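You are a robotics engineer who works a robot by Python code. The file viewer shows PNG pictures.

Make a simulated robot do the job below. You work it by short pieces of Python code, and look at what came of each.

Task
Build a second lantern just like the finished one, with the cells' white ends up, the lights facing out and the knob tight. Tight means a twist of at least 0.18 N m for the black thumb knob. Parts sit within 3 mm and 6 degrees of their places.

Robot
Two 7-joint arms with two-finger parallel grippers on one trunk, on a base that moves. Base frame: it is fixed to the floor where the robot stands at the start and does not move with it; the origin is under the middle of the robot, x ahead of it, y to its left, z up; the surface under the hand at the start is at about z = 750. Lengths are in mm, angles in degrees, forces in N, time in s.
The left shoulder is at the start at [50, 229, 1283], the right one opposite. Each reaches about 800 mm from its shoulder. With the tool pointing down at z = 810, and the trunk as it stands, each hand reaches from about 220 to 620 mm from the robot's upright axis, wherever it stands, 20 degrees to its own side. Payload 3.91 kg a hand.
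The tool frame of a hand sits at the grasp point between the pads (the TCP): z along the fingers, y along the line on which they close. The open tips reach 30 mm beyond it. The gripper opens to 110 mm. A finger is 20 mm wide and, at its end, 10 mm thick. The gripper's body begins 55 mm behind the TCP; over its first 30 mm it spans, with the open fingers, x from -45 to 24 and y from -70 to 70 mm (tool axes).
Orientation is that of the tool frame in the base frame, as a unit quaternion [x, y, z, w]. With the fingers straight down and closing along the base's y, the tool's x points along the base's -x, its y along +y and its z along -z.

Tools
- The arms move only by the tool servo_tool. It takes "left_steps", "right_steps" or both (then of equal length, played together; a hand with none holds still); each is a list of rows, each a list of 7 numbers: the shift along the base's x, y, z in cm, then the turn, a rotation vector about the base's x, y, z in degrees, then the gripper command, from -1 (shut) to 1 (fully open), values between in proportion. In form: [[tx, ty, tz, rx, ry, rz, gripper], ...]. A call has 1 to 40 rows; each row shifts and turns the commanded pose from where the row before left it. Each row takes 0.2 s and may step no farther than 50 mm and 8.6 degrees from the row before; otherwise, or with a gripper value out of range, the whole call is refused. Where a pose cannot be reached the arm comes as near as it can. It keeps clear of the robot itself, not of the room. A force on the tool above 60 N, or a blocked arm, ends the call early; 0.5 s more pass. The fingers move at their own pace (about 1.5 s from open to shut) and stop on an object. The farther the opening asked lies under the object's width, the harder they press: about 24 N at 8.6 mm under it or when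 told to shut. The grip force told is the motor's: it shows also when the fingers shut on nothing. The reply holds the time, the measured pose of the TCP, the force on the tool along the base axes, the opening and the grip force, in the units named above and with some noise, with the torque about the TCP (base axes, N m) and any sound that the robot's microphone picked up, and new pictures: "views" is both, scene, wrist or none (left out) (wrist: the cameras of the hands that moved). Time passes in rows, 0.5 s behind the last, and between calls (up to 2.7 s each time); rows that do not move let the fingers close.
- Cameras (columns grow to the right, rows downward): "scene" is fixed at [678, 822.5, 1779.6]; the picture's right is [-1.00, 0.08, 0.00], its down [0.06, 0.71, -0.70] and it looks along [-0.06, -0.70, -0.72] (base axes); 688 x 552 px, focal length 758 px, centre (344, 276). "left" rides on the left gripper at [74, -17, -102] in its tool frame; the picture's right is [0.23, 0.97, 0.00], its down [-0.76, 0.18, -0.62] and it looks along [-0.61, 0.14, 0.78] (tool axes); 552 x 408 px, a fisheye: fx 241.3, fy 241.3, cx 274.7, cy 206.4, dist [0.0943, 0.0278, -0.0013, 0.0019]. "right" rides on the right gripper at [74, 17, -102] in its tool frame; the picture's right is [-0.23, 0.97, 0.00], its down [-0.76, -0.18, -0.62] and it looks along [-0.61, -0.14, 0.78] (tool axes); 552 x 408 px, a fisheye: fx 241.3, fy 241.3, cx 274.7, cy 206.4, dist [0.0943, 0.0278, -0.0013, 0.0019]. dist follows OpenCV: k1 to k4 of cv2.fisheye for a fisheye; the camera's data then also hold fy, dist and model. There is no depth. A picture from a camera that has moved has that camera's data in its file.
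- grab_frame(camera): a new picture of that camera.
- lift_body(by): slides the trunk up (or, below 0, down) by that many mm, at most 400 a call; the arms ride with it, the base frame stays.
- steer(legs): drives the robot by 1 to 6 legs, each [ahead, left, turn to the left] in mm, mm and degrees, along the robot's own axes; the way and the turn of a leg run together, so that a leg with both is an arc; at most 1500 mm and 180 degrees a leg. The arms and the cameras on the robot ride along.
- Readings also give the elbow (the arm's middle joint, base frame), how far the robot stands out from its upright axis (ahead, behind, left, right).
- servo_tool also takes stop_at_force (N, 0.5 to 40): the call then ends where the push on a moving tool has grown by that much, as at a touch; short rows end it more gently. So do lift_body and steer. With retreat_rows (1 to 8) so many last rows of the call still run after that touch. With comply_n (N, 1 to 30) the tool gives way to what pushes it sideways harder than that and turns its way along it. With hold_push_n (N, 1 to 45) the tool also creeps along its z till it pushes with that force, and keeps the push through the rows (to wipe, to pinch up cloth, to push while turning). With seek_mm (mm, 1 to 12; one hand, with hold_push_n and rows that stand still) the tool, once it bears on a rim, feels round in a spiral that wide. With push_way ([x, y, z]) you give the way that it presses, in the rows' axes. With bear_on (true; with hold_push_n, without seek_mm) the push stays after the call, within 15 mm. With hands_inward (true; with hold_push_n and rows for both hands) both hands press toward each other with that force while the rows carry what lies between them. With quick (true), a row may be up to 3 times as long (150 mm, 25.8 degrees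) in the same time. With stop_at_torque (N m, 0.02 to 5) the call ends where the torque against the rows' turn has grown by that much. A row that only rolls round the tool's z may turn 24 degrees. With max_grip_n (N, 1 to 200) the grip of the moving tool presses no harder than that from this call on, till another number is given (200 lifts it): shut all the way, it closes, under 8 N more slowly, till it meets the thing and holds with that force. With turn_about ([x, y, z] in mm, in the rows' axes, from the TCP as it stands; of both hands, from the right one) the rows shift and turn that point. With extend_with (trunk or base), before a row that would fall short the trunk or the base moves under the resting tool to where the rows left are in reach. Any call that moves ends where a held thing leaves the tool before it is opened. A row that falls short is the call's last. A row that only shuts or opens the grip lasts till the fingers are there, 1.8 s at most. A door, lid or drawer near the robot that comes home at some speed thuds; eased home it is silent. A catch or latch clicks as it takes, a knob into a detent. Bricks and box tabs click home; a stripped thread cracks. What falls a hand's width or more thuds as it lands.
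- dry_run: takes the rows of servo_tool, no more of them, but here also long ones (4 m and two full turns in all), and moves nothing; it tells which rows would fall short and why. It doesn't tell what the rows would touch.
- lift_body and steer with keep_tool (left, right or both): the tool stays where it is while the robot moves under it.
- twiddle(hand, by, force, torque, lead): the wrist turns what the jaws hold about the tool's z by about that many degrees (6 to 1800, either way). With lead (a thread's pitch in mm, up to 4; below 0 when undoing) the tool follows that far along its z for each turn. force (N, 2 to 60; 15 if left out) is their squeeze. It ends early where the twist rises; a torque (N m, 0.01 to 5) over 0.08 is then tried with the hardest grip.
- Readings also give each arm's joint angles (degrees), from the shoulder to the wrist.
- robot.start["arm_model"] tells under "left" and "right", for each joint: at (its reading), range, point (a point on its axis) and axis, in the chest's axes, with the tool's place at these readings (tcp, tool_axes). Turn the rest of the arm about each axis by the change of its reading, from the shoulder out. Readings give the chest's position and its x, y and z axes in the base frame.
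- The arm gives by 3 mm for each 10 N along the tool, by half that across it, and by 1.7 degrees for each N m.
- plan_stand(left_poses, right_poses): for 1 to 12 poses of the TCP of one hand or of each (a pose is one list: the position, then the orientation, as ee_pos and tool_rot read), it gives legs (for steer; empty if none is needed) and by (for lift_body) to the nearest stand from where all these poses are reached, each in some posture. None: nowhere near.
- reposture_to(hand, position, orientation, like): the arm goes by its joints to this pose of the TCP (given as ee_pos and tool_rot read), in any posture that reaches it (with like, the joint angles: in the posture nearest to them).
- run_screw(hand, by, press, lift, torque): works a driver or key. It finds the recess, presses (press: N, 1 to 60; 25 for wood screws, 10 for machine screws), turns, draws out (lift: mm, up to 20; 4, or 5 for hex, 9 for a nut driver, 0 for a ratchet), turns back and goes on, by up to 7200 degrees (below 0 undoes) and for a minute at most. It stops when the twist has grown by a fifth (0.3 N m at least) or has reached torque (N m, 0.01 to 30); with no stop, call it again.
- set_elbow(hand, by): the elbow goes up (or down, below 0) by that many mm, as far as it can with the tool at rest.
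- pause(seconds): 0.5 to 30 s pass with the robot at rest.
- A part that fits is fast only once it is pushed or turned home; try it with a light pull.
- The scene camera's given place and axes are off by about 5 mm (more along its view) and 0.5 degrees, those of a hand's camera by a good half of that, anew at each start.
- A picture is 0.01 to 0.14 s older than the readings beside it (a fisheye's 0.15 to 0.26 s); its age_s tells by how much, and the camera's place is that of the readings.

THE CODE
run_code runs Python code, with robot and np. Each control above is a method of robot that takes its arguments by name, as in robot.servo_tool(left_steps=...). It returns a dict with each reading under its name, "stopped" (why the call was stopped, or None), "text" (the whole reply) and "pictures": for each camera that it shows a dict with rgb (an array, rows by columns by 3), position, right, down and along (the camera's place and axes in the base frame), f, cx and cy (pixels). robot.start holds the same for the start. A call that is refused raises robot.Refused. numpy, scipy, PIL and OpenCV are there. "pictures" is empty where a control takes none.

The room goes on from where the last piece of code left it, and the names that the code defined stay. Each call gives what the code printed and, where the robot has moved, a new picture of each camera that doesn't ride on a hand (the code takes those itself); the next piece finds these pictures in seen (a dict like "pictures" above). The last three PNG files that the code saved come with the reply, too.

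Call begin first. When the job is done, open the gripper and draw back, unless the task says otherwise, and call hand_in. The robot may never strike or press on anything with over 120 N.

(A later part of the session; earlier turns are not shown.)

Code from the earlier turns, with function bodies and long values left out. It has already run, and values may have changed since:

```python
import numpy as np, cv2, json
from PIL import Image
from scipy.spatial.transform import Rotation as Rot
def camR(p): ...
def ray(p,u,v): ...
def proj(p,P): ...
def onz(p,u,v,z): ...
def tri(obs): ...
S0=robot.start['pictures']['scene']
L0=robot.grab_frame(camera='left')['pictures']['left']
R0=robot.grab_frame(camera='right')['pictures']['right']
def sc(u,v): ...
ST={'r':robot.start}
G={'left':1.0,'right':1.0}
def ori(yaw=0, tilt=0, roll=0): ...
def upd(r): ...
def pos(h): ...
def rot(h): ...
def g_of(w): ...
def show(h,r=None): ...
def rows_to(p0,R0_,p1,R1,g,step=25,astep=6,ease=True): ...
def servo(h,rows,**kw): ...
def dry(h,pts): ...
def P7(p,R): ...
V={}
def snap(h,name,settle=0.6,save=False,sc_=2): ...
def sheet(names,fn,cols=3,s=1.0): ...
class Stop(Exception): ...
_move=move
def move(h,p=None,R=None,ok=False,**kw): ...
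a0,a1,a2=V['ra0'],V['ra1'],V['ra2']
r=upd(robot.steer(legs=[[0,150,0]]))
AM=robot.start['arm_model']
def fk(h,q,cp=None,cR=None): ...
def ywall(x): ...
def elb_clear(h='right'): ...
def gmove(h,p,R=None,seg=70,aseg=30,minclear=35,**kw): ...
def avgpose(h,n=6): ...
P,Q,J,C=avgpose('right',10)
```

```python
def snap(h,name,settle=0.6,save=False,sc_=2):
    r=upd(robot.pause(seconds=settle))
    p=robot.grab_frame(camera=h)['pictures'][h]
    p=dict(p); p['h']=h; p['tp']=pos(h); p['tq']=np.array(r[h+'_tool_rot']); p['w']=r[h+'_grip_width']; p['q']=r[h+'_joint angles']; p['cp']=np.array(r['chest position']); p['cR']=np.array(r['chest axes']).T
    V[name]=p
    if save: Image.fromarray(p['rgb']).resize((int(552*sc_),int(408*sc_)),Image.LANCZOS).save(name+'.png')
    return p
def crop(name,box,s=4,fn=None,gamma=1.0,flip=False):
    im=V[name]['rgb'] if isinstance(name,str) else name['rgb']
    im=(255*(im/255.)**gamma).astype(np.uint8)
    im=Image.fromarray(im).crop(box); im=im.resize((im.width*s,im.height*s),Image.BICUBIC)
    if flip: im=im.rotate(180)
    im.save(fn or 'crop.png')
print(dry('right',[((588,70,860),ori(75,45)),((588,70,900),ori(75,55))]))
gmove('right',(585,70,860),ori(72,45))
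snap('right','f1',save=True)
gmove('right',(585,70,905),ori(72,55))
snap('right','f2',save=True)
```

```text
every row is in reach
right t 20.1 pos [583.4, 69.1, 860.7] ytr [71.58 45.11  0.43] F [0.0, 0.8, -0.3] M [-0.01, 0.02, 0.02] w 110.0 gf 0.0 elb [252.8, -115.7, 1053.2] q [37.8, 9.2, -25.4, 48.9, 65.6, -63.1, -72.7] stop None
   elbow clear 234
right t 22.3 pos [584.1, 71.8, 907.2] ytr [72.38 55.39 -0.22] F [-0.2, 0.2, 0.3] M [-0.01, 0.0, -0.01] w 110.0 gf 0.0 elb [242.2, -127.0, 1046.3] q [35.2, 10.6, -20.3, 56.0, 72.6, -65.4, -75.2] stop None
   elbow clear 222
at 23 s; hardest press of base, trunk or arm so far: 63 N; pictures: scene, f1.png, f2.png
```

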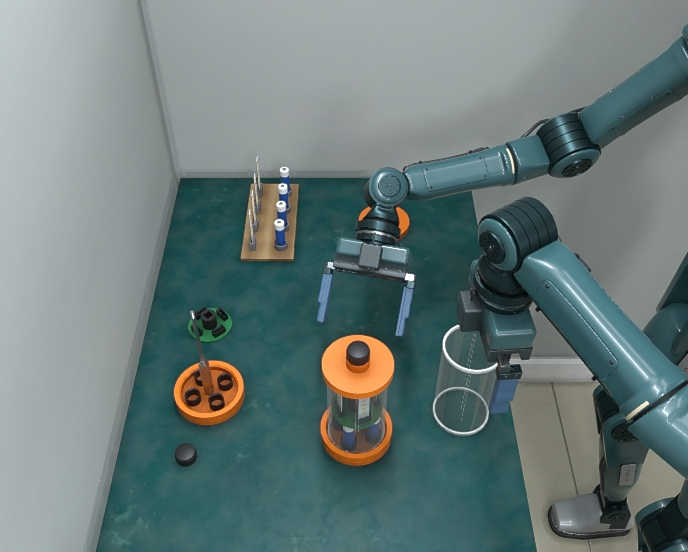

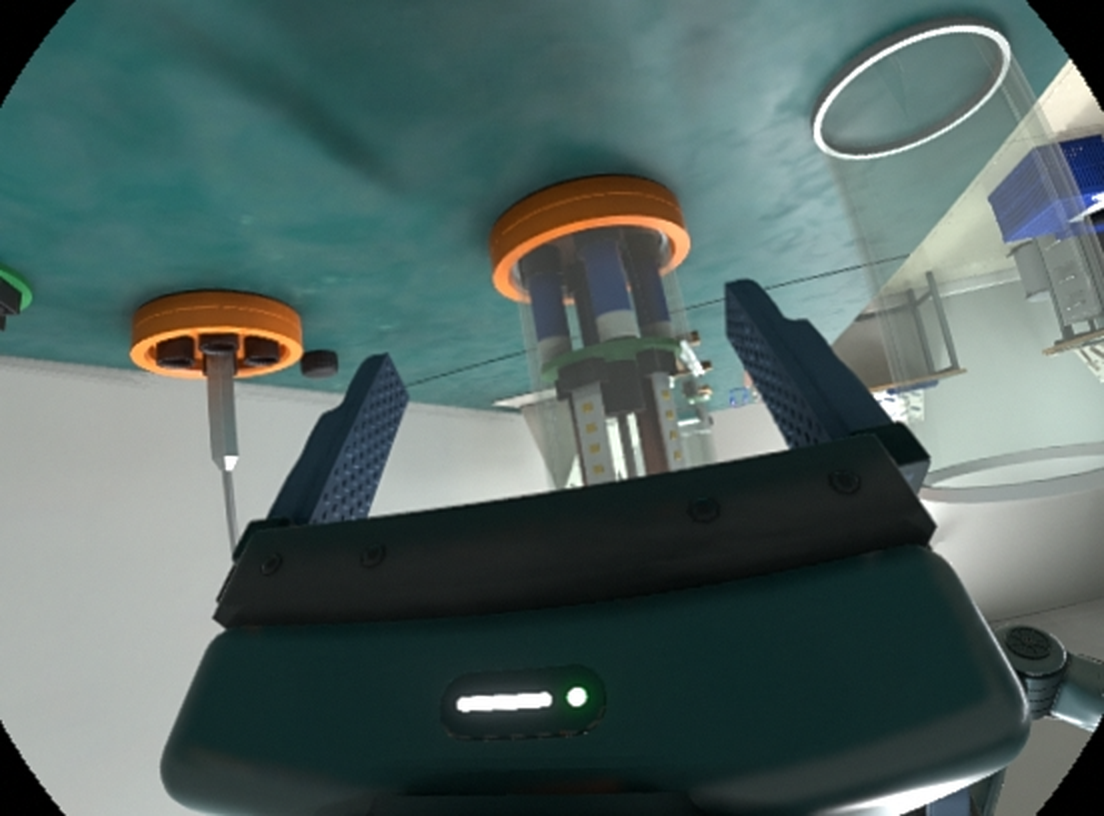

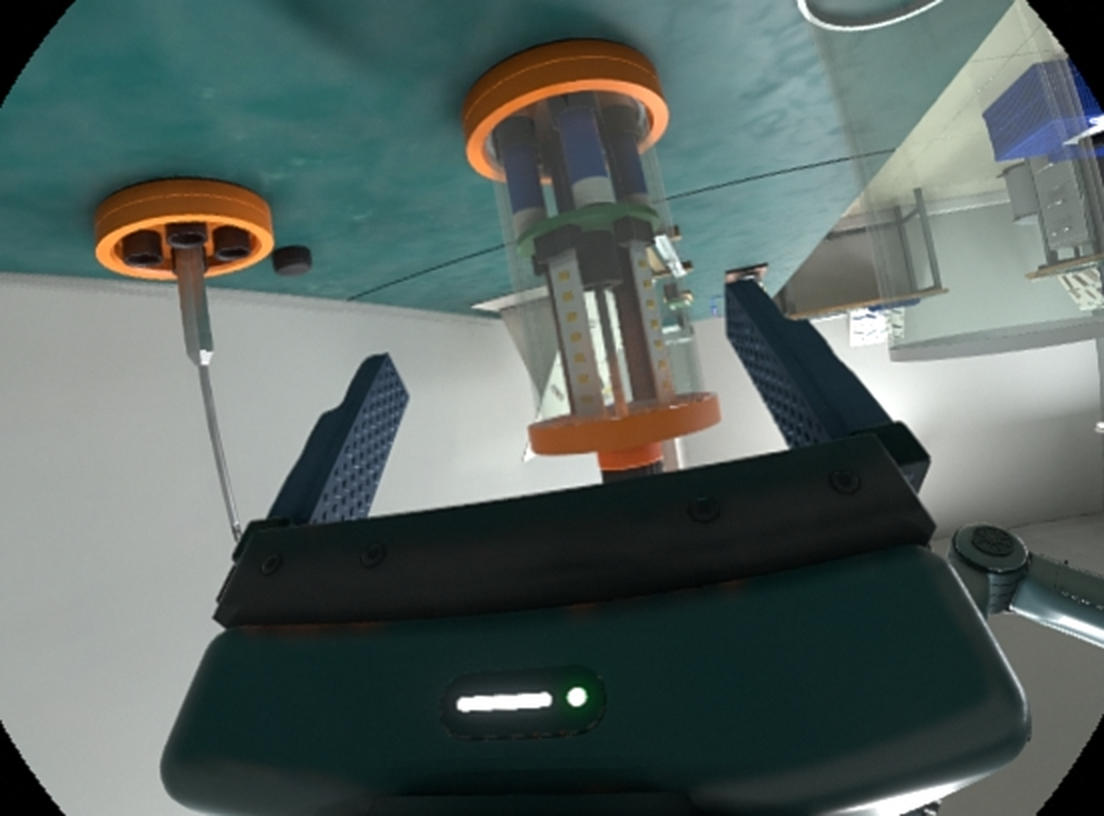

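```python
gmove('right',(585,70,960),ori(72,55))
snap('right','f3')
crop('f2',(200,0,400,250),5,'c2.png',gamma=0.8,flip=True)
crop('f3',(20,0,400,250),4,'c3.png',gamma=0.8,flip=True)
for n in('f0','f1','f2','f3'):
    p=V[n]; R=Rot.from_quat(p['tq']); fp,fR,_,_=fk('right',p['q'],p['cp'],p['cR'])
    print(n,R.inv().apply(p['position']-p['tp']), fR.inv().apply(p['position']-fp), p['cp'], (R.inv()*Rot.from_matrix(camR(p).T)).as_rotvec(degrees=True),(fR.inv()*Rot.from_matrix(camR(p).T)).as_rotvec(degrees=True))
```

```text
right t 24.3 pos [587.9, 69.1, 959.3] ytr [72.21 54.81 -0.68] F [0.4, 1.1, 0.1] M [-0.01, 0.0, 0.01] w 110.0 gf 0.0 elb [244.5, -138.5, 1046.7] q [35.8, 13.1, -20.7, 66.1, 70.5, -69.2, -65.0] stop None
   err [ 2.9 -0.9 -0.7] 0.56
right t 24.3 pos [587.9, 69.1, 959.3] ytr [72.21 54.81 -0.68] F [0.4, 1.1, 0.1] M [-0.01, 0.0, 0.01] w 110.0 gf 0.0 elb [244.5, -138.5, 1046.7] q [35.8, 13.1, -20.7, 66.1, 70.5, -69.2, -65.0] stop None
   elbow clear 211
Traceback (most recent call last):
  File "code10", line 7, in <module>
    p=V[n]; R=Rot.from_quat(p['tq']); fp,fR,_,_=fk('right',p['q'],p['cp'],p['cR'])
                                                           ~^^^^^
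KeyError: 'q'
at 25 s; hardest press of base, trunk or arm so far: 63 N; pictures: scene, c2.png, c3.png
```

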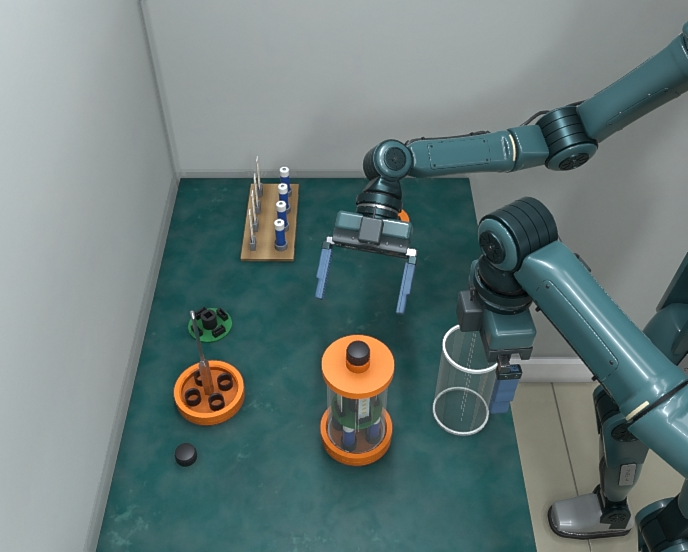

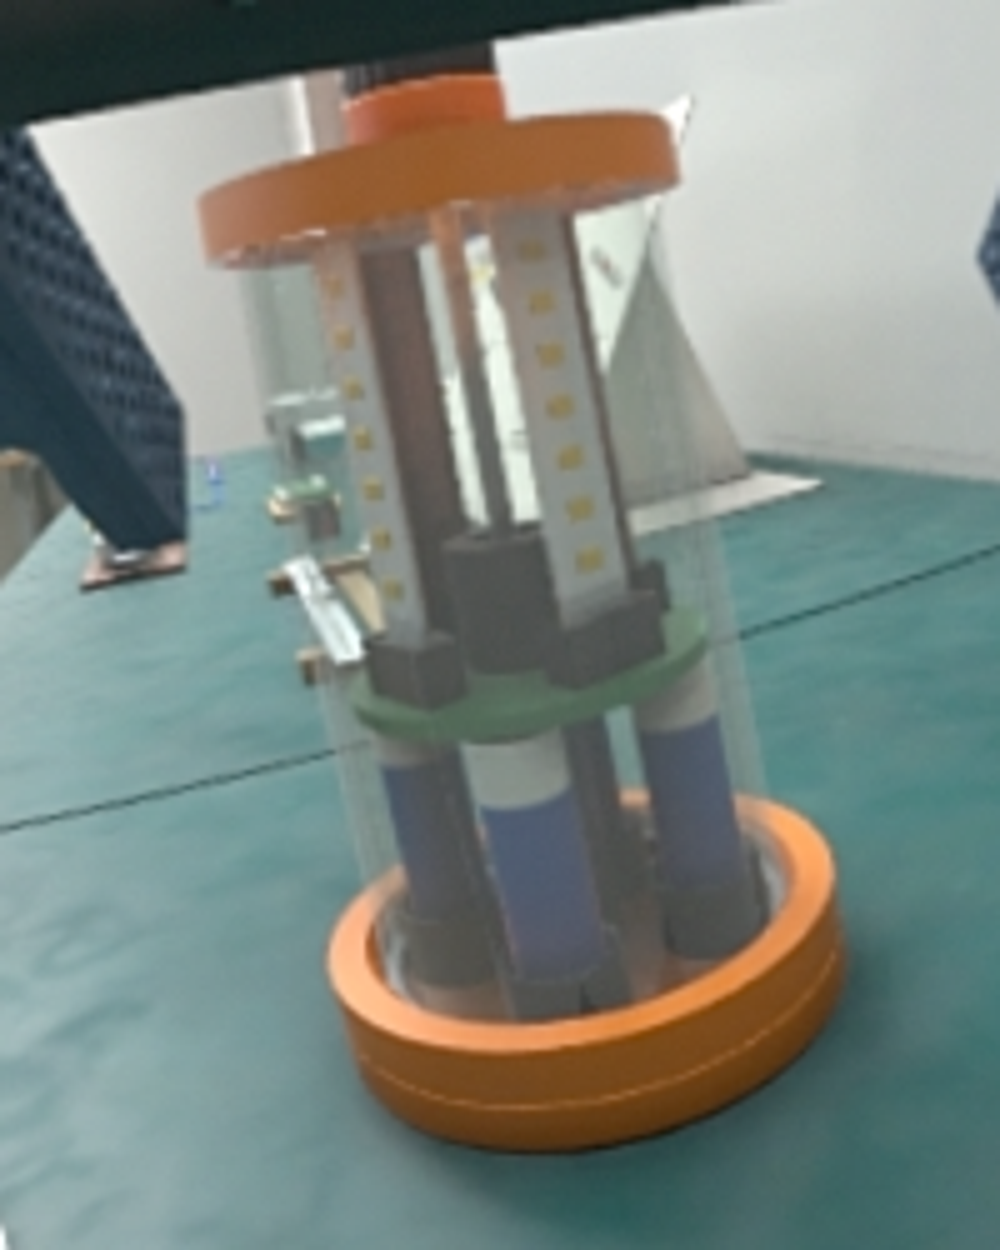

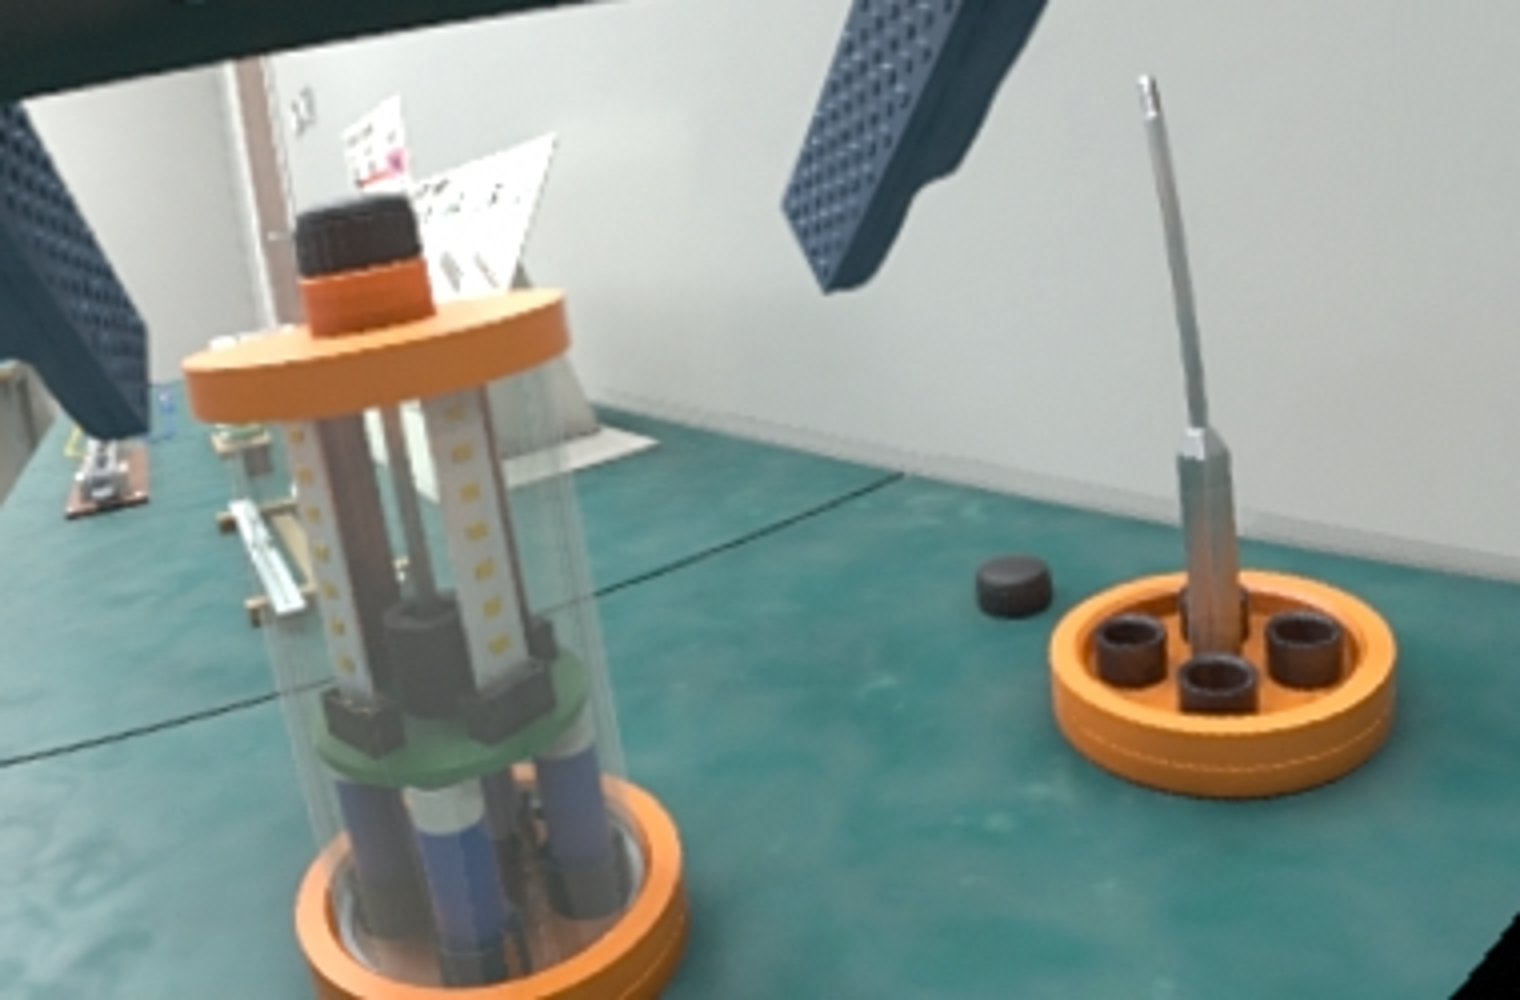

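```python
for n in('f1','f2','f3'):
    p=V[n]; R=Rot.from_quat(p['tq']); fp,fR,_,_=fk('right',p['q'],p['cp'],p['cR'])
    print(n,R.inv().apply(p['position']-p['tp']), fR.inv().apply(p['position']-fp), p['cp'], (R.inv()*Rot.from_matrix(camR(p).T)).as_rotvec(degrees=True),(fR.inv()*Rot.from_matrix(camR(p).T)).as_rotvec(degrees=True))
# small back-and-forth moves in free air
for i in range(8):
    d=-1.0 if i%2==0 else 1.0
    r=upd(robot.servo_tool(right_steps=[[0,d,0,0,0,0,1],[0,0,0,0,0,0,1],[0,0,0,0,0,0,1]]))
    c=robot.grab_frame(camera='right')['pictures']['right']
    fp,fR,_,_=fk('right',r['right_joint angles'],(0,151,1286),np.eye(3))
    print(r['right_ee_pos'],c['position'],fp,r['right_joint angles'],r['chest position'],r['right_tool_rot'],r['left_ee_pos'])
```

```text
f1 [  74.33   16.25 -102.47] [  75.47   16.75 -102.19] [   0.   152.4 1286.3] [-27.39 -34.69  98.72] [-27.39 -34.52  98.74]
f2 [  73.74   15.62 -104.25] [  73.99   17.46 -104.18] [   0.   152.4 1286.3] [-27.36 -34.36  98.74] [-27.38 -34.45  98.84]
f3 [  74.51   18.39 -102.23] [  74.63   17.66 -101.94] [   0.   152.4 1286.3] [-27.51 -34.5   98.74] [-27.39 -34.6   98.74]
[586.3, 59.3, 958.8] [531.  -55.4 957.5] [587.    56.22 959.52] [35.8, 13.9, -20.1, 65.9, 71.3, -69.8, -65.9] [0.0, 152.4, 1286.3] [-0.521, 0.719, 0.268, 0.375] [461.2, 290.3, 1074.6]
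[586.8, 68.1, 959.7] [531.1 -45.5 957.4] [586.05  63.64 958.74] [35.7, 13.3, -20.6, 66.2, 70.6, -69.3, -65.1] [0.0, 152.4, 1286.3] [-0.521, 0.719, 0.267, 0.375] [461.2, 290.3, 1074.6]
[587.2, 58.3, 960.0] [531.2 -56.1 958.3] [586.79  53.5  959.7 ] [35.7, 14.2, -20.0, 66.1, 71.4, -69.9, -65.9] [0.0, 152.6, 1286.3] [-0.521, 0.719, 0.268, 0.375] [461.2, 290.4, 1074.6]
[588.9, 68.6, 958.0] [532.3 -46.9 958.7] [587.58  63.64 959.33] [36.0, 13.2, -20.6, 65.8, 70.6, -69.3, -65.2] [0.0, 152.3, 1286.3] [-0.522, 0.718, 0.268, 0.374] [461.1, 290.2, 1074.6]
[585.9, 58.7, 960.1] [530.7 -55.9 958.4] [586.48  53.52 959.58] [35.7, 14.2, -20.0, 66.1, 71.4, -70.0, -65.8] [0.0, 152.6, 1286.3] [-0.521, 0.719, 0.268, 0.374] [461.2, 290.4, 1074.6]
[588.2, 66.8, 959.3] [531.8 -47.  958.9] [587.59  64.15 960.54] [36.0, 13.2, -20.6, 66.0, 70.6, -69.3, -65.1] [-0.1, 152.2, 1286.3] [-0.521, 0.719, 0.267, 0.375] [461.1, 290.1, 1074.6]
[586.6, 57.6, 959.2] [531.9 -58.6 958.5] [587.61  53.27 960.86] [35.9, 14.2, -20.0, 66.0, 71.4, -70.0, -65.9] [0.0, 152.5, 1286.3] [-0.521, 0.719, 0.267, 0.374] [461.2, 290.4, 1074.6]
[587.3, 68.4, 957.4] [530.6 -47.4 957.6] [587.02  63.89 959.  ] [35.9, 13.2, -20.6, 65.9, 70.6, -69.3, -65.3] [0.0, 152.3, 1286.3] [-0.521, 0.719, 0.268, 0.374] [461.1, 290.2, 1074.6]
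at 31 s; hardest press of base, trunk or arm so far: 63 N; pictures: scene
```

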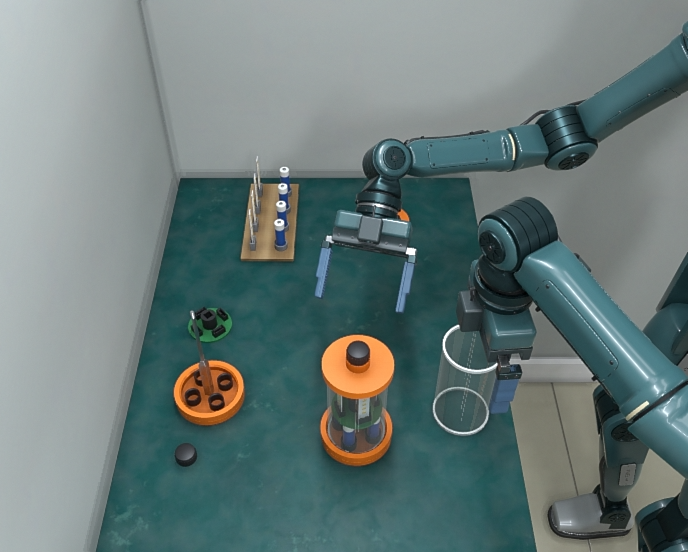

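```python
f0,f1,f2,f3=[V[n] for n in('f0','f1','f2','f3')]
def c3(u,v): return (20+(1520-u)/4-0.5,(1000-v)/4-0.5)
def c2(u,v): return (200+(1000-u)/5-0.5,(1250-v)/5-0.5)
def h2(u,v): return (u/2-0.25,v/2-0.25)
print('post apex',tri([(f3,*c3(1200,428)),(f2,*h2(203,365)),(f1,*h2(228,471)),(S0,*sc(212,922))]))
print('knob',tri([(f3,*c3(1014,585)),(f2,*h2(293,260)),(f1,*h2(319,363)),(f0,*h2(400,476))]))
def onvert(p,u,v,xy):
    d=ray(p,u,v); o=p['position']; t=((np.asarray(xy)-o[:2])@d[:2])/(d[:2]@d[:2]); return o+t*d
X=tri([(f3,*c3(1200,428)),(f2,*h2(203,365)),(f1,*h2(228,471)),(S0,*sc(212,922))])[0]
print('rod top',onvert(f3,*c3(1146,75),X[:2]), 'thread start',onvert(f3,*c3(1153,117),X[:2]),'post shoulder',onvert(f3,*c3(1203,455),X[:2]))
F=tri([(f3,*c3(355,205)),(L0,293,244),(S0,*sc(833,880))]); print('fin knob',F)
print('hub',onz(f0,*h2(166,337),757), onz(S0,*sc(240,780),757))
for n,(u,v) in dict(knobtop=(355,197),knobbot=(363,268),bossbot=(372,325),lidbot=(382,390),hubtop=(428,605),board=(450,725)).items(): print(n,onvert(f3,*c3(u,v),F[0][:2]))
print('feet',onz(S0,533,463,20))
```

```text
post apex (array([827.29,  99.1 , 853.87]), [array([-2.5,  1.7]), array([-2.4,  2.1]), array([-2.7,  3.4]), array([4. , 7.1])])
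knob (array([867.78, 213.39, 756.9 ]), [array([-0.4, -0.8]), array([-1. , -0.6]), array([0.1, 0.1]), array([0.8, 1.3])])
rod top [825.91 101.89 962.71] thread start [825.72 102.25 949.74] post shoulder [825.91 101.89 843.1 ]
fin knob (array([601.75, 184.26, 968.04]), [array([1.8, 1.4]), array([-5.6,  3.2]), array([2.6, 5. ])])
hub [831.02 -47.52 757.  ] [841.67 -71.29 757.  ]
knobtop [603.55 183.68 968.37]
knobbot [602.46 184.04 950.73]
bossbot [602.12 184.14 936.45]
lidbot [601.59 184.31 920.09]
hubtop [602.29 184.09 863.19]
board [601.44 184.36 829.05]
feet [  99.   -165.82   20.  ]
at 31 s; hardest press of base, trunk or arm so far: 63 N; pictures: none, as the robot has not moved
```

```python
def ps(poses,h='right'):
    t=robot.plan_stand(**{h+'_poses':[P7(p,R) for p,R in poses]})['text']; print(t.replace('\n',' | '))
ps([((826,101,830),ori(0)),((831,-48,790),ori(0)),((700,-230,830),ori(0))])
ps([((826,101,830),ori(0)),((831,-48,790),ori(0)),((700,-230,830),ori(0)),((750,-380,860),ori(-90))])
ps([((826,101,830),ori(0)),((868,213,780),ori(0)),((750,-380,860),ori(-90))])
for x in(700,750,800,850,900,950,1000): 
    print(x,end=' '); ps([((x,0,800),ori(0))])
for x in(650,700,750,800,850): 
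    print(x,end=' '); print(robot.plan_stand(left_poses=[P7((x,380,800),ori(0))],right_poses=[P7((x,-80,800),ori(0))])['text'].replace('\n',' | '))
```

```text
legs: [[150.0, 0.0, 0.0], [0.0, 0.0, 30.0]] | by: -300.0
legs: [[150.0, -75.0, 0.0], [0.0, 0.0, 30.0]] | by: -300.0
legs: [[150.0, -225.0, 0.0], [0.0, 0.0, 90.0]] | by: -500.0
700 legs: [[150.0, 0.0, 0.0], [0.0, 0.0, 15.0]] | by: -200.0
750 legs: [[150.0, 0.0, 0.0], [0.0, 0.0, 15.0]] | by: -300.0
800 legs: [[150.0, 0.0, 0.0], [0.0, 0.0, 30.0]] | by: -300.0
850 legs: [[150.0, -75.0, 0.0], [0.0, 0.0, 90.0]] | by: -300.0
900 legs: [[150.0, -75.0, 0.0], [0.0, 0.0, 90.0]] | by: -300.0
950 legs: None | by: None
1000 legs: None | by: None
650 legs: [[150.0, 0.0, 0.0]] | by: -100.0
700 legs: [[150.0, 0.0, 0.0]] | by: -300.0
750 legs: [[150.0, 0.0, 0.0]] | by: -300.0
800 legs: None | by: None
850 legs: None | by: None
at 31 s; hardest press of base, trunk or arm so far: 63 N; pictures: scene
```

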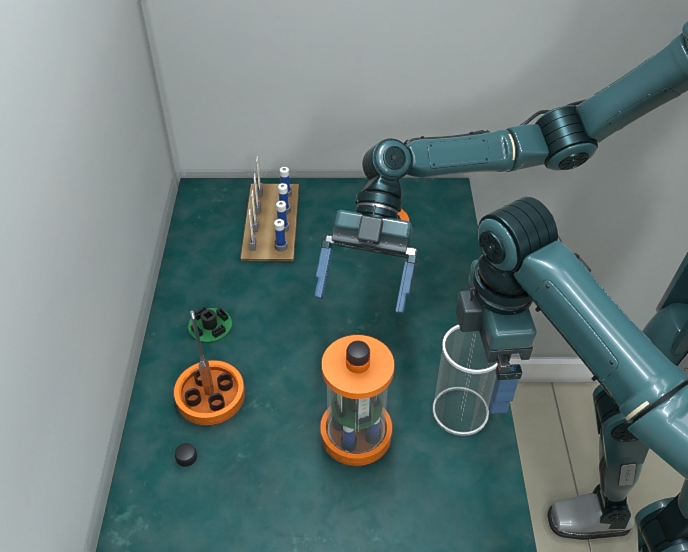

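```python
C={'right':[np.array([587.1,68.3,959.0]),rot('right')],'left':[pos('left'),rot('left')]}
LOG={'left':[],'right':[]}
def resync(h):
    C[h]=[pos(h),rot(h)]; LOG[h].clear()
def move(h,p=None,R=None,w=None,step=25,astep=6,quiet=False,hold=0,ok=False,**kw):
    if w is not None: G[h]=g_of(w)
    p0,R0_=C[h]
    p=p0.copy() if p is None else np.asarray(p,float); R=R0_ if R is None else R
    rows=rows_to(p0,R0_,p,R,G[h],step,astep)+[[0,0,0,0,0,0,G[h]]]*hold
    r=servo(h,rows,**kw)
    e=pos(h)-p; ae=(rot(h)*R.inv()).as_rotvec(degrees=True)
    if r['stopped']:
        resync(h)
    else:
        C[h]=[p,R]; LOG[h].append(np.r_[e,ae])
    bad=np.linalg.norm(e)>4 or np.linalg.norm(ae)>1.5
    if not quiet or r['stopped'] or bad:
        show(h); print('   err',e,ae)
    if r['stopped'] and not ok: raise Stop(r['stopped'])
    if bad and not r['stopped'] and not ok: print(r['text']); raise Stop('fell short')
    return r
def gmove(h,p,R=None,minclear=35,quiet=False,**kw):
    p=np.asarray(p,float); R=C[h][1] if R is None else R
    while True:
        p0,R0_=C[h]; d=np.linalg.norm(p-p0); rv=(R*R0_.inv()).as_rotvec(); a=np.degrees(np.linalg.norm(rv))
        c=elb_clear(h)
        s=max(25,min(300,(c-minclear)*1.0))
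        f=min(1,s/max(d,1e-6),(s/3.3)/max(a,1e-6))
        if f>0.9: f=1
        move(h,p0+(p-p0)*f,Rot.from_rotvec(rv*f)*R0_,quiet=True,**kw)
        c2=elb_clear(h)
        if c2<minclear and c2<c: show(h); raise Stop('elbow near wall %.0f'%c2)
        if f==1: break
    if not quiet: show(h); print('   elbow clear',round(elb_clear(h)),'err',LOG[h][-1], 'clr',clearance(h))
def dry(h,pts):
    rows=[];p0,R_=C[h]
    for p,R in pts:
        rows.append(list(map(float,np.r_[(np.asarray(p)-p0)/10,(R*R_.inv()).as_rotvec(degrees=True),G[h]])));p0=np.asarray(p,float);R_=R
    return robot.dry_run(**{h+'_steps':rows})['text']
def xwall(y): return 923+0.066*(y+455)
OBS={'globe':(432,157,50,932),'fin':(602,184,58,938),'finknob':(602,184,17,970),'rod':(826,101,5,964),'rack':(730,-260,60,865),'rack2':(725,-355,60,865)}
def arm_spheres(h,q,cp=None,cR=None):
    tcp,R,pt,ax=fk(h,q,cp,cR); S=[]
    for t in np.linspace(0,1,10): S.append(np.r_[pt[1]+(pt[3]-pt[1])*t,58])
    for t in np.linspace(0,1,10): S.append(np.r_[pt[3]+(pt[5]-pt[3])*t,55-7*min(1,t*3)])
    return np.array(S)
def clear_of(S):
    out={}
    for n,(x,y,r,top) in OBS.items():
        dr=np.maximum(np.hypot(S[:,0]-x,S[:,1]-y)-r,0); dz=np.maximum(S[:,2]-top,0)
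        out[n]=(np.hypot(dr,dz)-S[:,3]).min()
    out['side']=(S[:,1]-ywall(S[:,0])-S[:,3]).min(); out['back']=(xwall(S[:,1])-S[:,0]-S[:,3]).min()
    m=S[:,0]>280
    out['table']=(S[m,2]-750-S[m,3]).min() if m.any() else 999
    return out
def clearance(h,n=3):
    o=clear_of(arm_spheres(h,ST['r'][h+'_joint angles'])); return [(k,int(v)) for k,v in sorted(o.items(),key=lambda t:t[1])[:n]]
print(dry('right',[((540,-100,1020),ori(30,30)),((500,-200,1030),ori(0,30))]))
gmove('right',(540,-100,1020),ori(30,30))
gmove('right',(500,-190,1030),ori(0,30))
print(clearance('left'))
```

```text
every row is in reach
right t 33.8 pos [539.8, -99.6, 1018.7] ytr [30. 30.  0.] F [-1.3, -0.6, 0.3] M [-0.03, 0.02, -0.01] w 110.0 gf 0.2 elb [197.3, -235.0, 1062.9] q [28.8, 32.1, -16.3, 99.3, 45.0, -86.8, -7.8] stop None
   elbow clear 111 err [-0.2  0.4 -1.3  0.  -0.   0. ] clr [('side', 107), ('table', 305), ('globe', 308)]
right t 36.0 pos [500.3, -189.9, 1028.7] ytr [-0.23 30.27  0.42] F [-0.4, -0.5, -0.2] M [-0.01, -0.03, -0.01] w 110.0 gf 0.0 elb [146.8, -262.6, 1056.7] q [18.0, 37.4, -5.1, 109.8, 35.1, -90.8, 16.2] stop None
   elbow clear 80 err [ 0.3   0.1  -1.3   0.36 -0.27 -0.02] clr [('side', 77), ('table', 335), ('globe', 348)]
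[('finknob', 286), ('globe', 295), ('fin', 298)]
at 36 s; hardest press of base, trunk or arm so far: 63 N; pictures: scene
```

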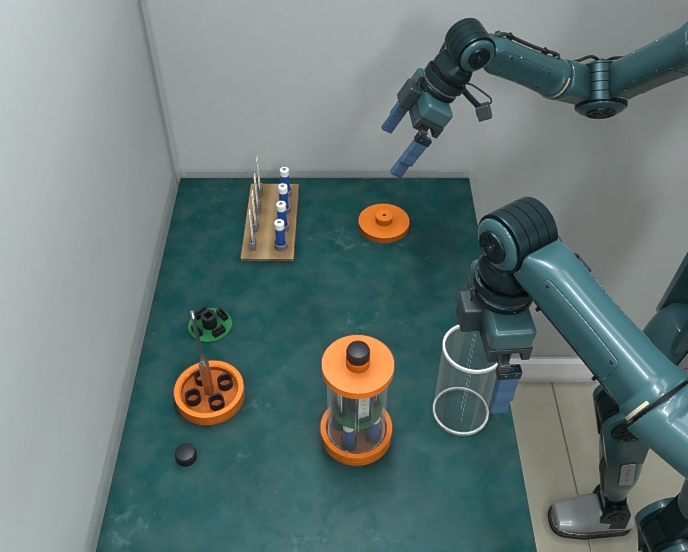

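```python
def rxyh(): return np.array(ST['r']['robot x, y, heading'],float)
def drive_to(x,y,hd,turn_first=True,**kw):
    x0,y0,h0=rxyh(); legs=[]
    def leg(h):
        c,s=np.cos(np.radians(h)),np.sin(np.radians(h)); dx,dy=x-x0,y-y0
        return [float(c*dx+s*dy),float(-s*dx+c*dy),0.]
    T=[[0.,0.,float(hd-h0)]] if abs(hd-h0)>0.7 else []
    mv=np.hypot(x-x0,y-y0)>4
    legs=(T+([leg(hd)] if mv else [])) if turn_first else (([leg(h0)] if mv else [])+T)
    r=upd(robot.steer(legs=legs,**kw)); resync('left'); resync('right')
    print(legs,'->',r['robot x, y, heading'],r['stopped'],r['chest position']); show('right'); show('left'); print(clearance('right'),clearance('left'))
    if r['stopped']: print(r['text']); raise Stop(r['stopped'])
drive_to(90,120,25)
```

```text
[[0.0, 0.0, 24.8], [67.83822639476669, -66.05887555516199, 0.0]] -> [88.0, 123.5, 24.8] None [87.0, 121.6, 1285.2]
right t 38.8 pos [684.3, 14.6, 1028.9] ytr [24.15 30.09  0.45] F [-0.2, -0.1, -0.1] M [0.02, 0.02, -0.04] w 110.0 gf 0.1 elb [393.9, -194.3, 1056.9] q [18.0, 37.4, -5.1, 109.8, 35.1, -90.8, 16.1] stop None
left t 38.8 pos [451.3, 435.8, 1072.5] ytr [24.49 -0.    0.  ] F [-0.1, -0.3, -0.1] M [-0.02, 0.02, 0.01] w 110.1 gf 0.1 elb [205.6, 595.7, 1196.3] q [69.1, 33.0, -66.6, 99.8, -105.7, 103.9, -118.7] stop None
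[('side', 159), ('finknob', 245), ('fin', 246)] [('fin', 353), ('finknob', 355), ('globe', 355)]
at 39 s; hardest press of base, trunk or arm so far: 63 N; pictures: scene
```

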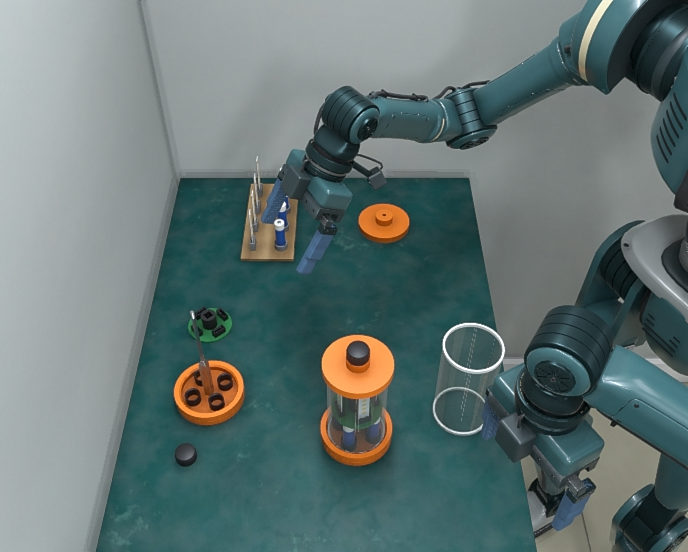

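```python
print(dry('right',[((620,-130,950),ori(60,10)),((560,-150,900),ori(140,20))]))
gmove('right',(620,-130,950),ori(60,10))
gmove('right',(560,-150,900),ori(140,20))
snap('right','b0',save=True)
```

```text
every row is in reach
right t 43.2 pos [620.0, -128.4, 952.2] ytr [60.13 10.33 -0.02] F [-0.9, 0.3, 0.2] M [0.04, 0.01, 0.01] w 110.0 gf 0.0 elb [336.1, -300.5, 1112.2] q [-5.4, 55.5, 7.0, 102.9, 61.4, -88.6, -28.6] stop None
   elbow clear 55 err [ 0.    1.6   2.2   0.28 -0.18  0.13] clr [('side', 54), ('rack', 245), ('rack2', 276)]
right t 53.6 pos [561.5, -149.5, 902.1] ytr [140.02  20.09  -0.3 ] F [-0.2, 0.2, -0.4] M [-0.02, -0.03, 0.01] w 110.0 gf 0.1 elb [339.6, -312.3, 1133.3] q [-8.0, 61.2, -2.0, 92.5, 79.3, -89.1, -113.7] stop None
   elbow clear 43 err [ 1.5   0.5   2.1   0.27 -0.11 -0.08] clr [('side', 39), ('rack', 181), ('rack2', 209)]
at 54 s; hardest press of base, trunk or arm so far: 63 N; pictures: scene, b0.png
```

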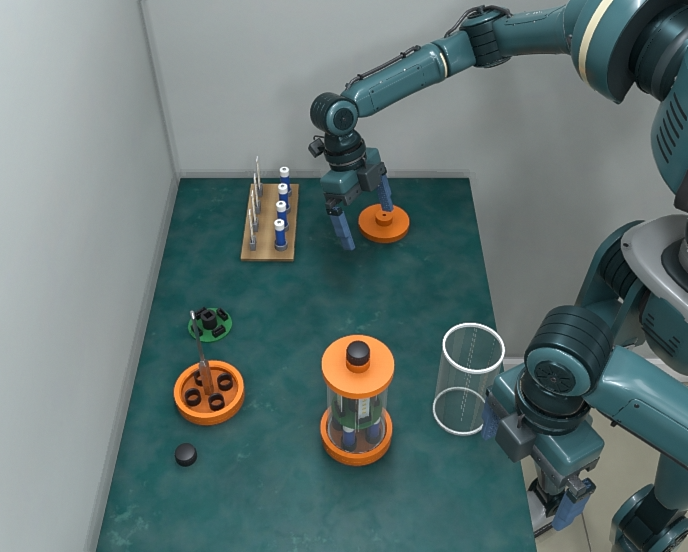

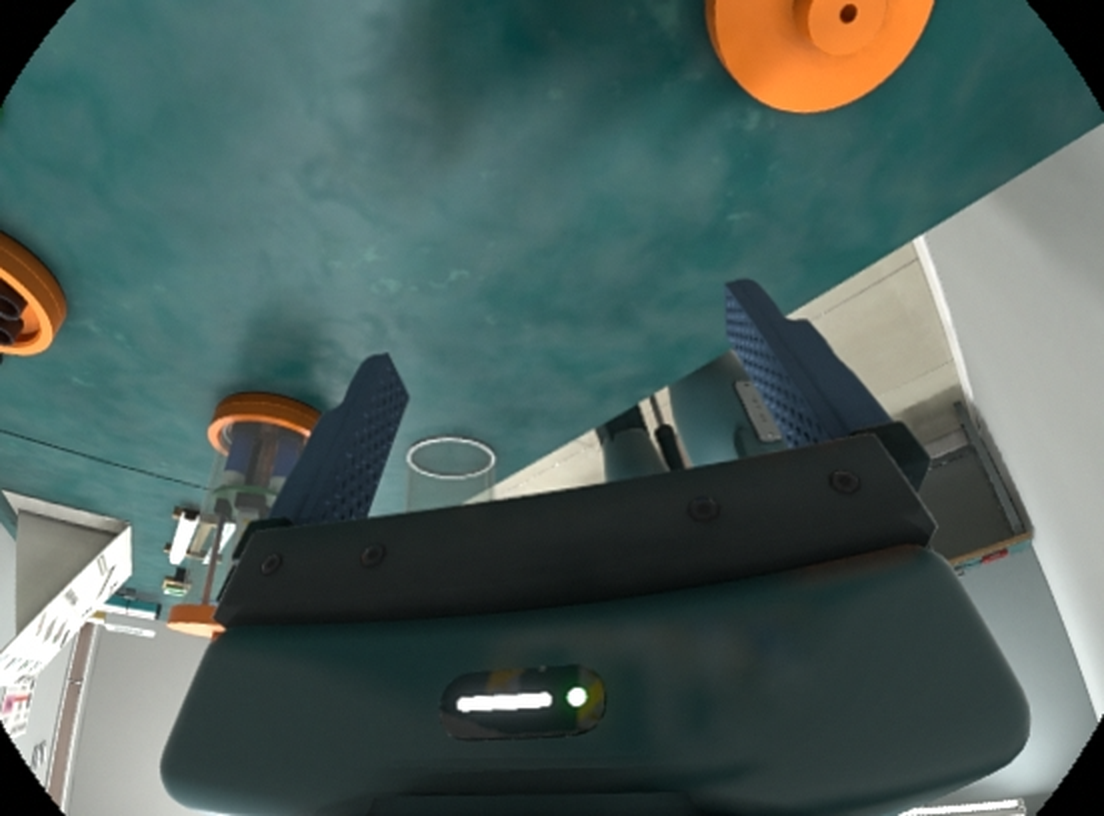

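```python
gmove('right',(640,-70,960),ori(70,15))
gmove('right',(700,-60,1000),ori(20,15))
r=upd(robot.set_elbow(hand='right',by=-40)); show('right'); print(clearance('right'), r['text'][-300:])
```

```text
right t 63.0 pos [640.3, -68.3, 961.1] ytr [69.95 15.27 -0.02] F [-0.3, -0.2, 0.3] M [0.01, -0.02, 0.01] w 110.0 gf 0.1 elb [367.4, -267.6, 1095.3] q [7.1, 51.4, -2.2, 100.3, 61.6, -89.1, -34.9] stop None
   elbow clear 90 err [ 0.3   1.7   1.1   0.25 -0.12 -0.06] clr [('side', 87), ('rack', 254), ('fin', 269)]
right t 67.0 pos [699.8, -58.9, 1001.4] ytr [19.86 14.92 -0.05] F [0.0, 0.4, 0.6] M [-0.04, -0.03, 0.01] w 110.0 gf 0.1 elb [406.2, -216.0, 1081.8] q [21.5, 42.8, -4.2, 96.3, 42.3, -98.3, 11.7] stop None
   elbow clear 144 err [-0.2   1.1   1.4  -0.07  0.06 -0.15] clr [('side', 143), ('back', 247), ('rack', 269)]
right t 68.0 pos [699.6, -58.5, 1001.5] ytr [19.99 15.06  0.03] F [0.6, 0.8, 0.3] M [-0.02, -0.02, -0.01] w 110.0 gf 0.0 elb [402.4, -150.7, 1041.3] q [22.2, 28.1, 9.2, 96.4, 26.3, -106.9, -1.2] stop None
[('side', 205), ('globe', 223), ('table', 232)]  (down, up): [-505.0, -2.0]
robot x, y, heading: [88.4, 123.3, 24.8]
stands out: [511.0, 295.0, 452.0, 488.0]
chest position: [86.7, 122.0, 1285.2]
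chest axes: [[0.9096, 0.4154, -0.0001], [-0.4154, 0.9096, -0.0003], [0.0, 0.0003, 1.0]]
hardest press of base, trunk or arm so far: 63 N
stops so far: 3
at 68 s; hardest press of base, trunk or arm so far: 63 N; pictures: scene
```

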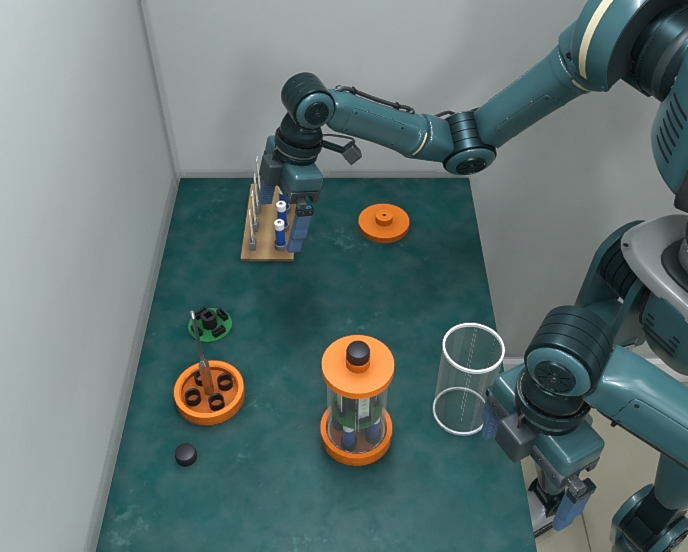

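```python
drive_to(115,130,42,keep_tool='right')
```

```text
[[0.0, 0.0, 17.2], [24.250827420303036, -12.81980379844708, 0.0]] -> [87.9, 122.0, 41.8] stopped in leg 2: the robot was blocked (the scanner: something stands in the base's way); the commanded pose is now the measured one [91.1, 121.6, 1284.9]
right t 73.2 pos [698.3, -60.2, 1000.8] ytr [20.26 14.89 -0.33] F [-0.1, 0.0, 0.6] M [-0.02, -0.02, -0.02] w 110.0 gf 0.2 elb [406.2, -138.4, 1029.4] q [-1.4, 31.5, 39.9, 108.5, 31.2, -109.8, -3.6] stop stopped in leg 2: the robot was blocked (the scanner: something stands in the base's way); the commanded pose is now the measured one
left t 73.2 pos [345.8, 532.2, 1074.3] ytr [41.94 -0.04 -0.11] F [0.0, -0.3, -0.2] M [0.0, -0.02, -0.05] w 110.1 gf 0.0 elb [61.1, 609.4, 1199.5] q [69.1, 33.0, -66.6, 99.8, -105.7, 103.9, -118.7] stop stopped in leg 2: the robot was blocked (the scanner: something stands in the base's way); the commanded pose is now the measured one
[('globe', 206), ('side', 218), ('table', 218)] [('globe', 422), ('fin', 447), ('table', 450)]
time_s: 73.2
left_ee_pos: [345.8, 532.2, 1074.3]
left_tool_rot: [-0.358, 0.934, -0.001, 0.0]
left_ft_force: [0.0, -0.3, -0.2]
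left_moment: [0.0, -0.02, -0.05]
left_grip_width: 110.1
left_grasp_force: 0.0
left_joint angles: [69.1, 33.0, -66.6, 99.8, -105.7, 103.9, -118.7]
left_elbow: [61.1, 609.4, 1199.5]
right_ee_pos: [698.3, -60.2, 1000.8]
right_tool_rot: [-0.174, 0.976, 0.02, 0.128]
right_ft_force: [-0.1, 0.0, 0.6]
right_moment: [-0.02, -0.02, -0.02]
right_grip_width: 110.0
right_grasp_force: 0.2
right_joint angles: [-1.4, 31.5, 39.9, 108.5, 31.2, -109.8, -3.6]
right_elbow: [406.2, -138.4, 1029.4]
trunk travel left (down, up): [-505.0, -2.0]
robot x, y, heading: [87.9, 122.0, 41.8]
stands out: [509.0, 295.0, 452.0, 609.0]
chest position: [91.1, 121.6, 1284.9]
chest axes: [[0.7447, 0.6674, 0.0], [-0.6674, 0.7447, 0.0], [0.0, 0.0, 1.0]]
hardest press of base, trunk or arm so far: 63 N
stops so far: 4
stopped in leg 2: the robot was blocked (the scanner: something stands in the base's way); the commanded pose is now the measured one
Traceback (most recent call last):
  File "code18", line 2, in <module>
    drive_to(115,130,42,keep_tool='right')
    ~~~~~~~~^^^^^^^^^^^^^^^^^^^^^^^^^^^^^^
  File "code15", line 13, in drive_to
    if r['stopped']: print(r['text']); raise Stop(r['stopped'])
                                       ^^^^^^^^^^^^^^^^^^^^^^^^
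Stop: stopped in leg 2: the robot was blocked (the scanner: something stands in the base's way); the commanded pose is now the measured one
at 73 s; hardest press of base, trunk or arm so far: 63 N; pictures: scene
```

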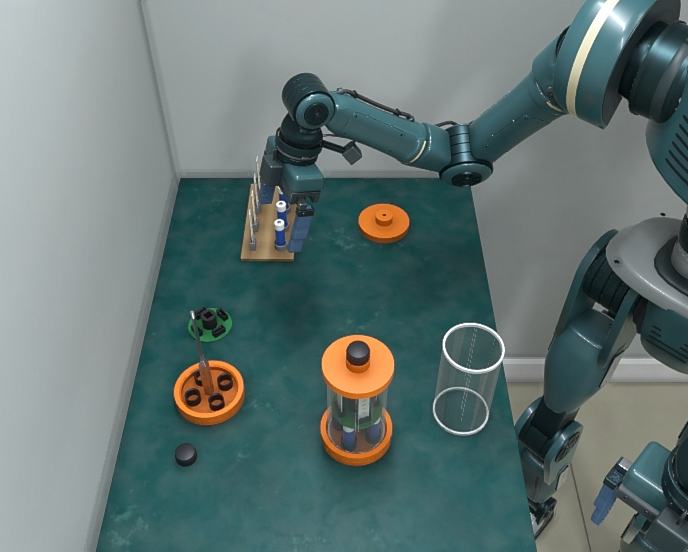

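```python
def lift(by,**kw):
    r=upd(robot.lift_body(by=by,**kw)); resync('left'); resync('right')
    print(r['stopped'],r['chest position'],r['robot x, y, heading'],r['stands out'], r['text'][-120:].replace('\n',' | ')); show('right'); print(clearance('right'),clearance('left'))
    if r['stopped']: raise Stop(r['stopped'])
lift(-60)
```

```text
None [91.7, 122.1, 1225.4] [87.9, 122.0, 41.8] [508.0, 295.0, 452.0, 609.0] ], [-0.6674, 0.7447, -0.0001], [-0.0002, -0.0001, 1.0]] | hardest press of base, trunk or arm so far: 63 N | stops so far: 4
right t 74.5 pos [699.3, -59.3, 941.3] ytr [20.26 15.   -0.35] F [0.0, 0.0, -0.6] M [0.0, -0.03, 0.01] w 110.0 gf 0.0 elb [404.1, -138.1, 966.8] q [-1.3, 31.5, 40.0, 108.5, 31.2, -110.0, -3.6] stop None
[('table', 159), ('globe', 183), ('fin', 213)] [('globe', 383), ('table', 391), ('fin', 411)]
at 74 s; hardest press of base, trunk or arm so far: 63 N; pictures: scene
```

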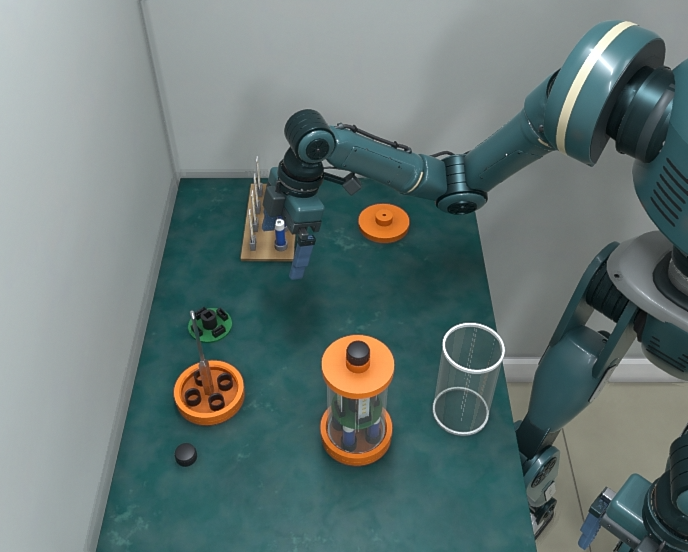

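```python
lift(-60)
r=upd(robot.set_elbow(hand='right',by=60)); show('right'); print(clearance('right'))
snap('right','h0',save=True)
views=[((790,-50,860),ori(0,10)),((800,-60,850),ori(45,15)),((810,-60,850),ori(85,15)),((800,-40,850),ori(-30,15)),((770,30,850),ori(50,40))]
print(dry('right',views))
```

```text
None [92.5, 122.8, 1165.7] [87.9, 122.0, 41.8] [508.0, 295.0, 452.0, 609.0] ], [-0.6674, 0.7447, -0.0001], [-0.0002, -0.0001, 1.0]] | hardest press of base, trunk or arm so far: 63 N | stops so far: 4
right t 75.8 pos [698.9, -60.4, 881.5] ytr [20.26 15.   -0.35] F [0.0, 0.0, 0.4] M [0.0, -0.01, 0.0] w 110.0 gf 0.0 elb [405.7, -137.0, 908.2] q [-1.3, 31.5, 40.0, 108.5, 31.2, -109.9, -3.6] stop None
[('table', 99), ('globe', 162), ('rack', 176)] [('table', 331), ('globe', 348), ('fin', 379)]
right t 76.8 pos [698.5, -58.5, 880.6] ytr [20.26 14.89 -0.33] F [-0.8, 0.6, 0.7] M [0.04, -0.03, 0.01] w 110.0 gf 0.1 elb [408.9, -218.7, 967.7] q [-17.1, 47.5, 34.7, 108.4, 49.2, -96.4, 12.6] stop None
[('side', 137), ('table', 161), ('rack', 177)]
every row is in reach
at 77 s; hardest press of base, trunk or arm so far: 63 N; pictures: scene, h0.png
```

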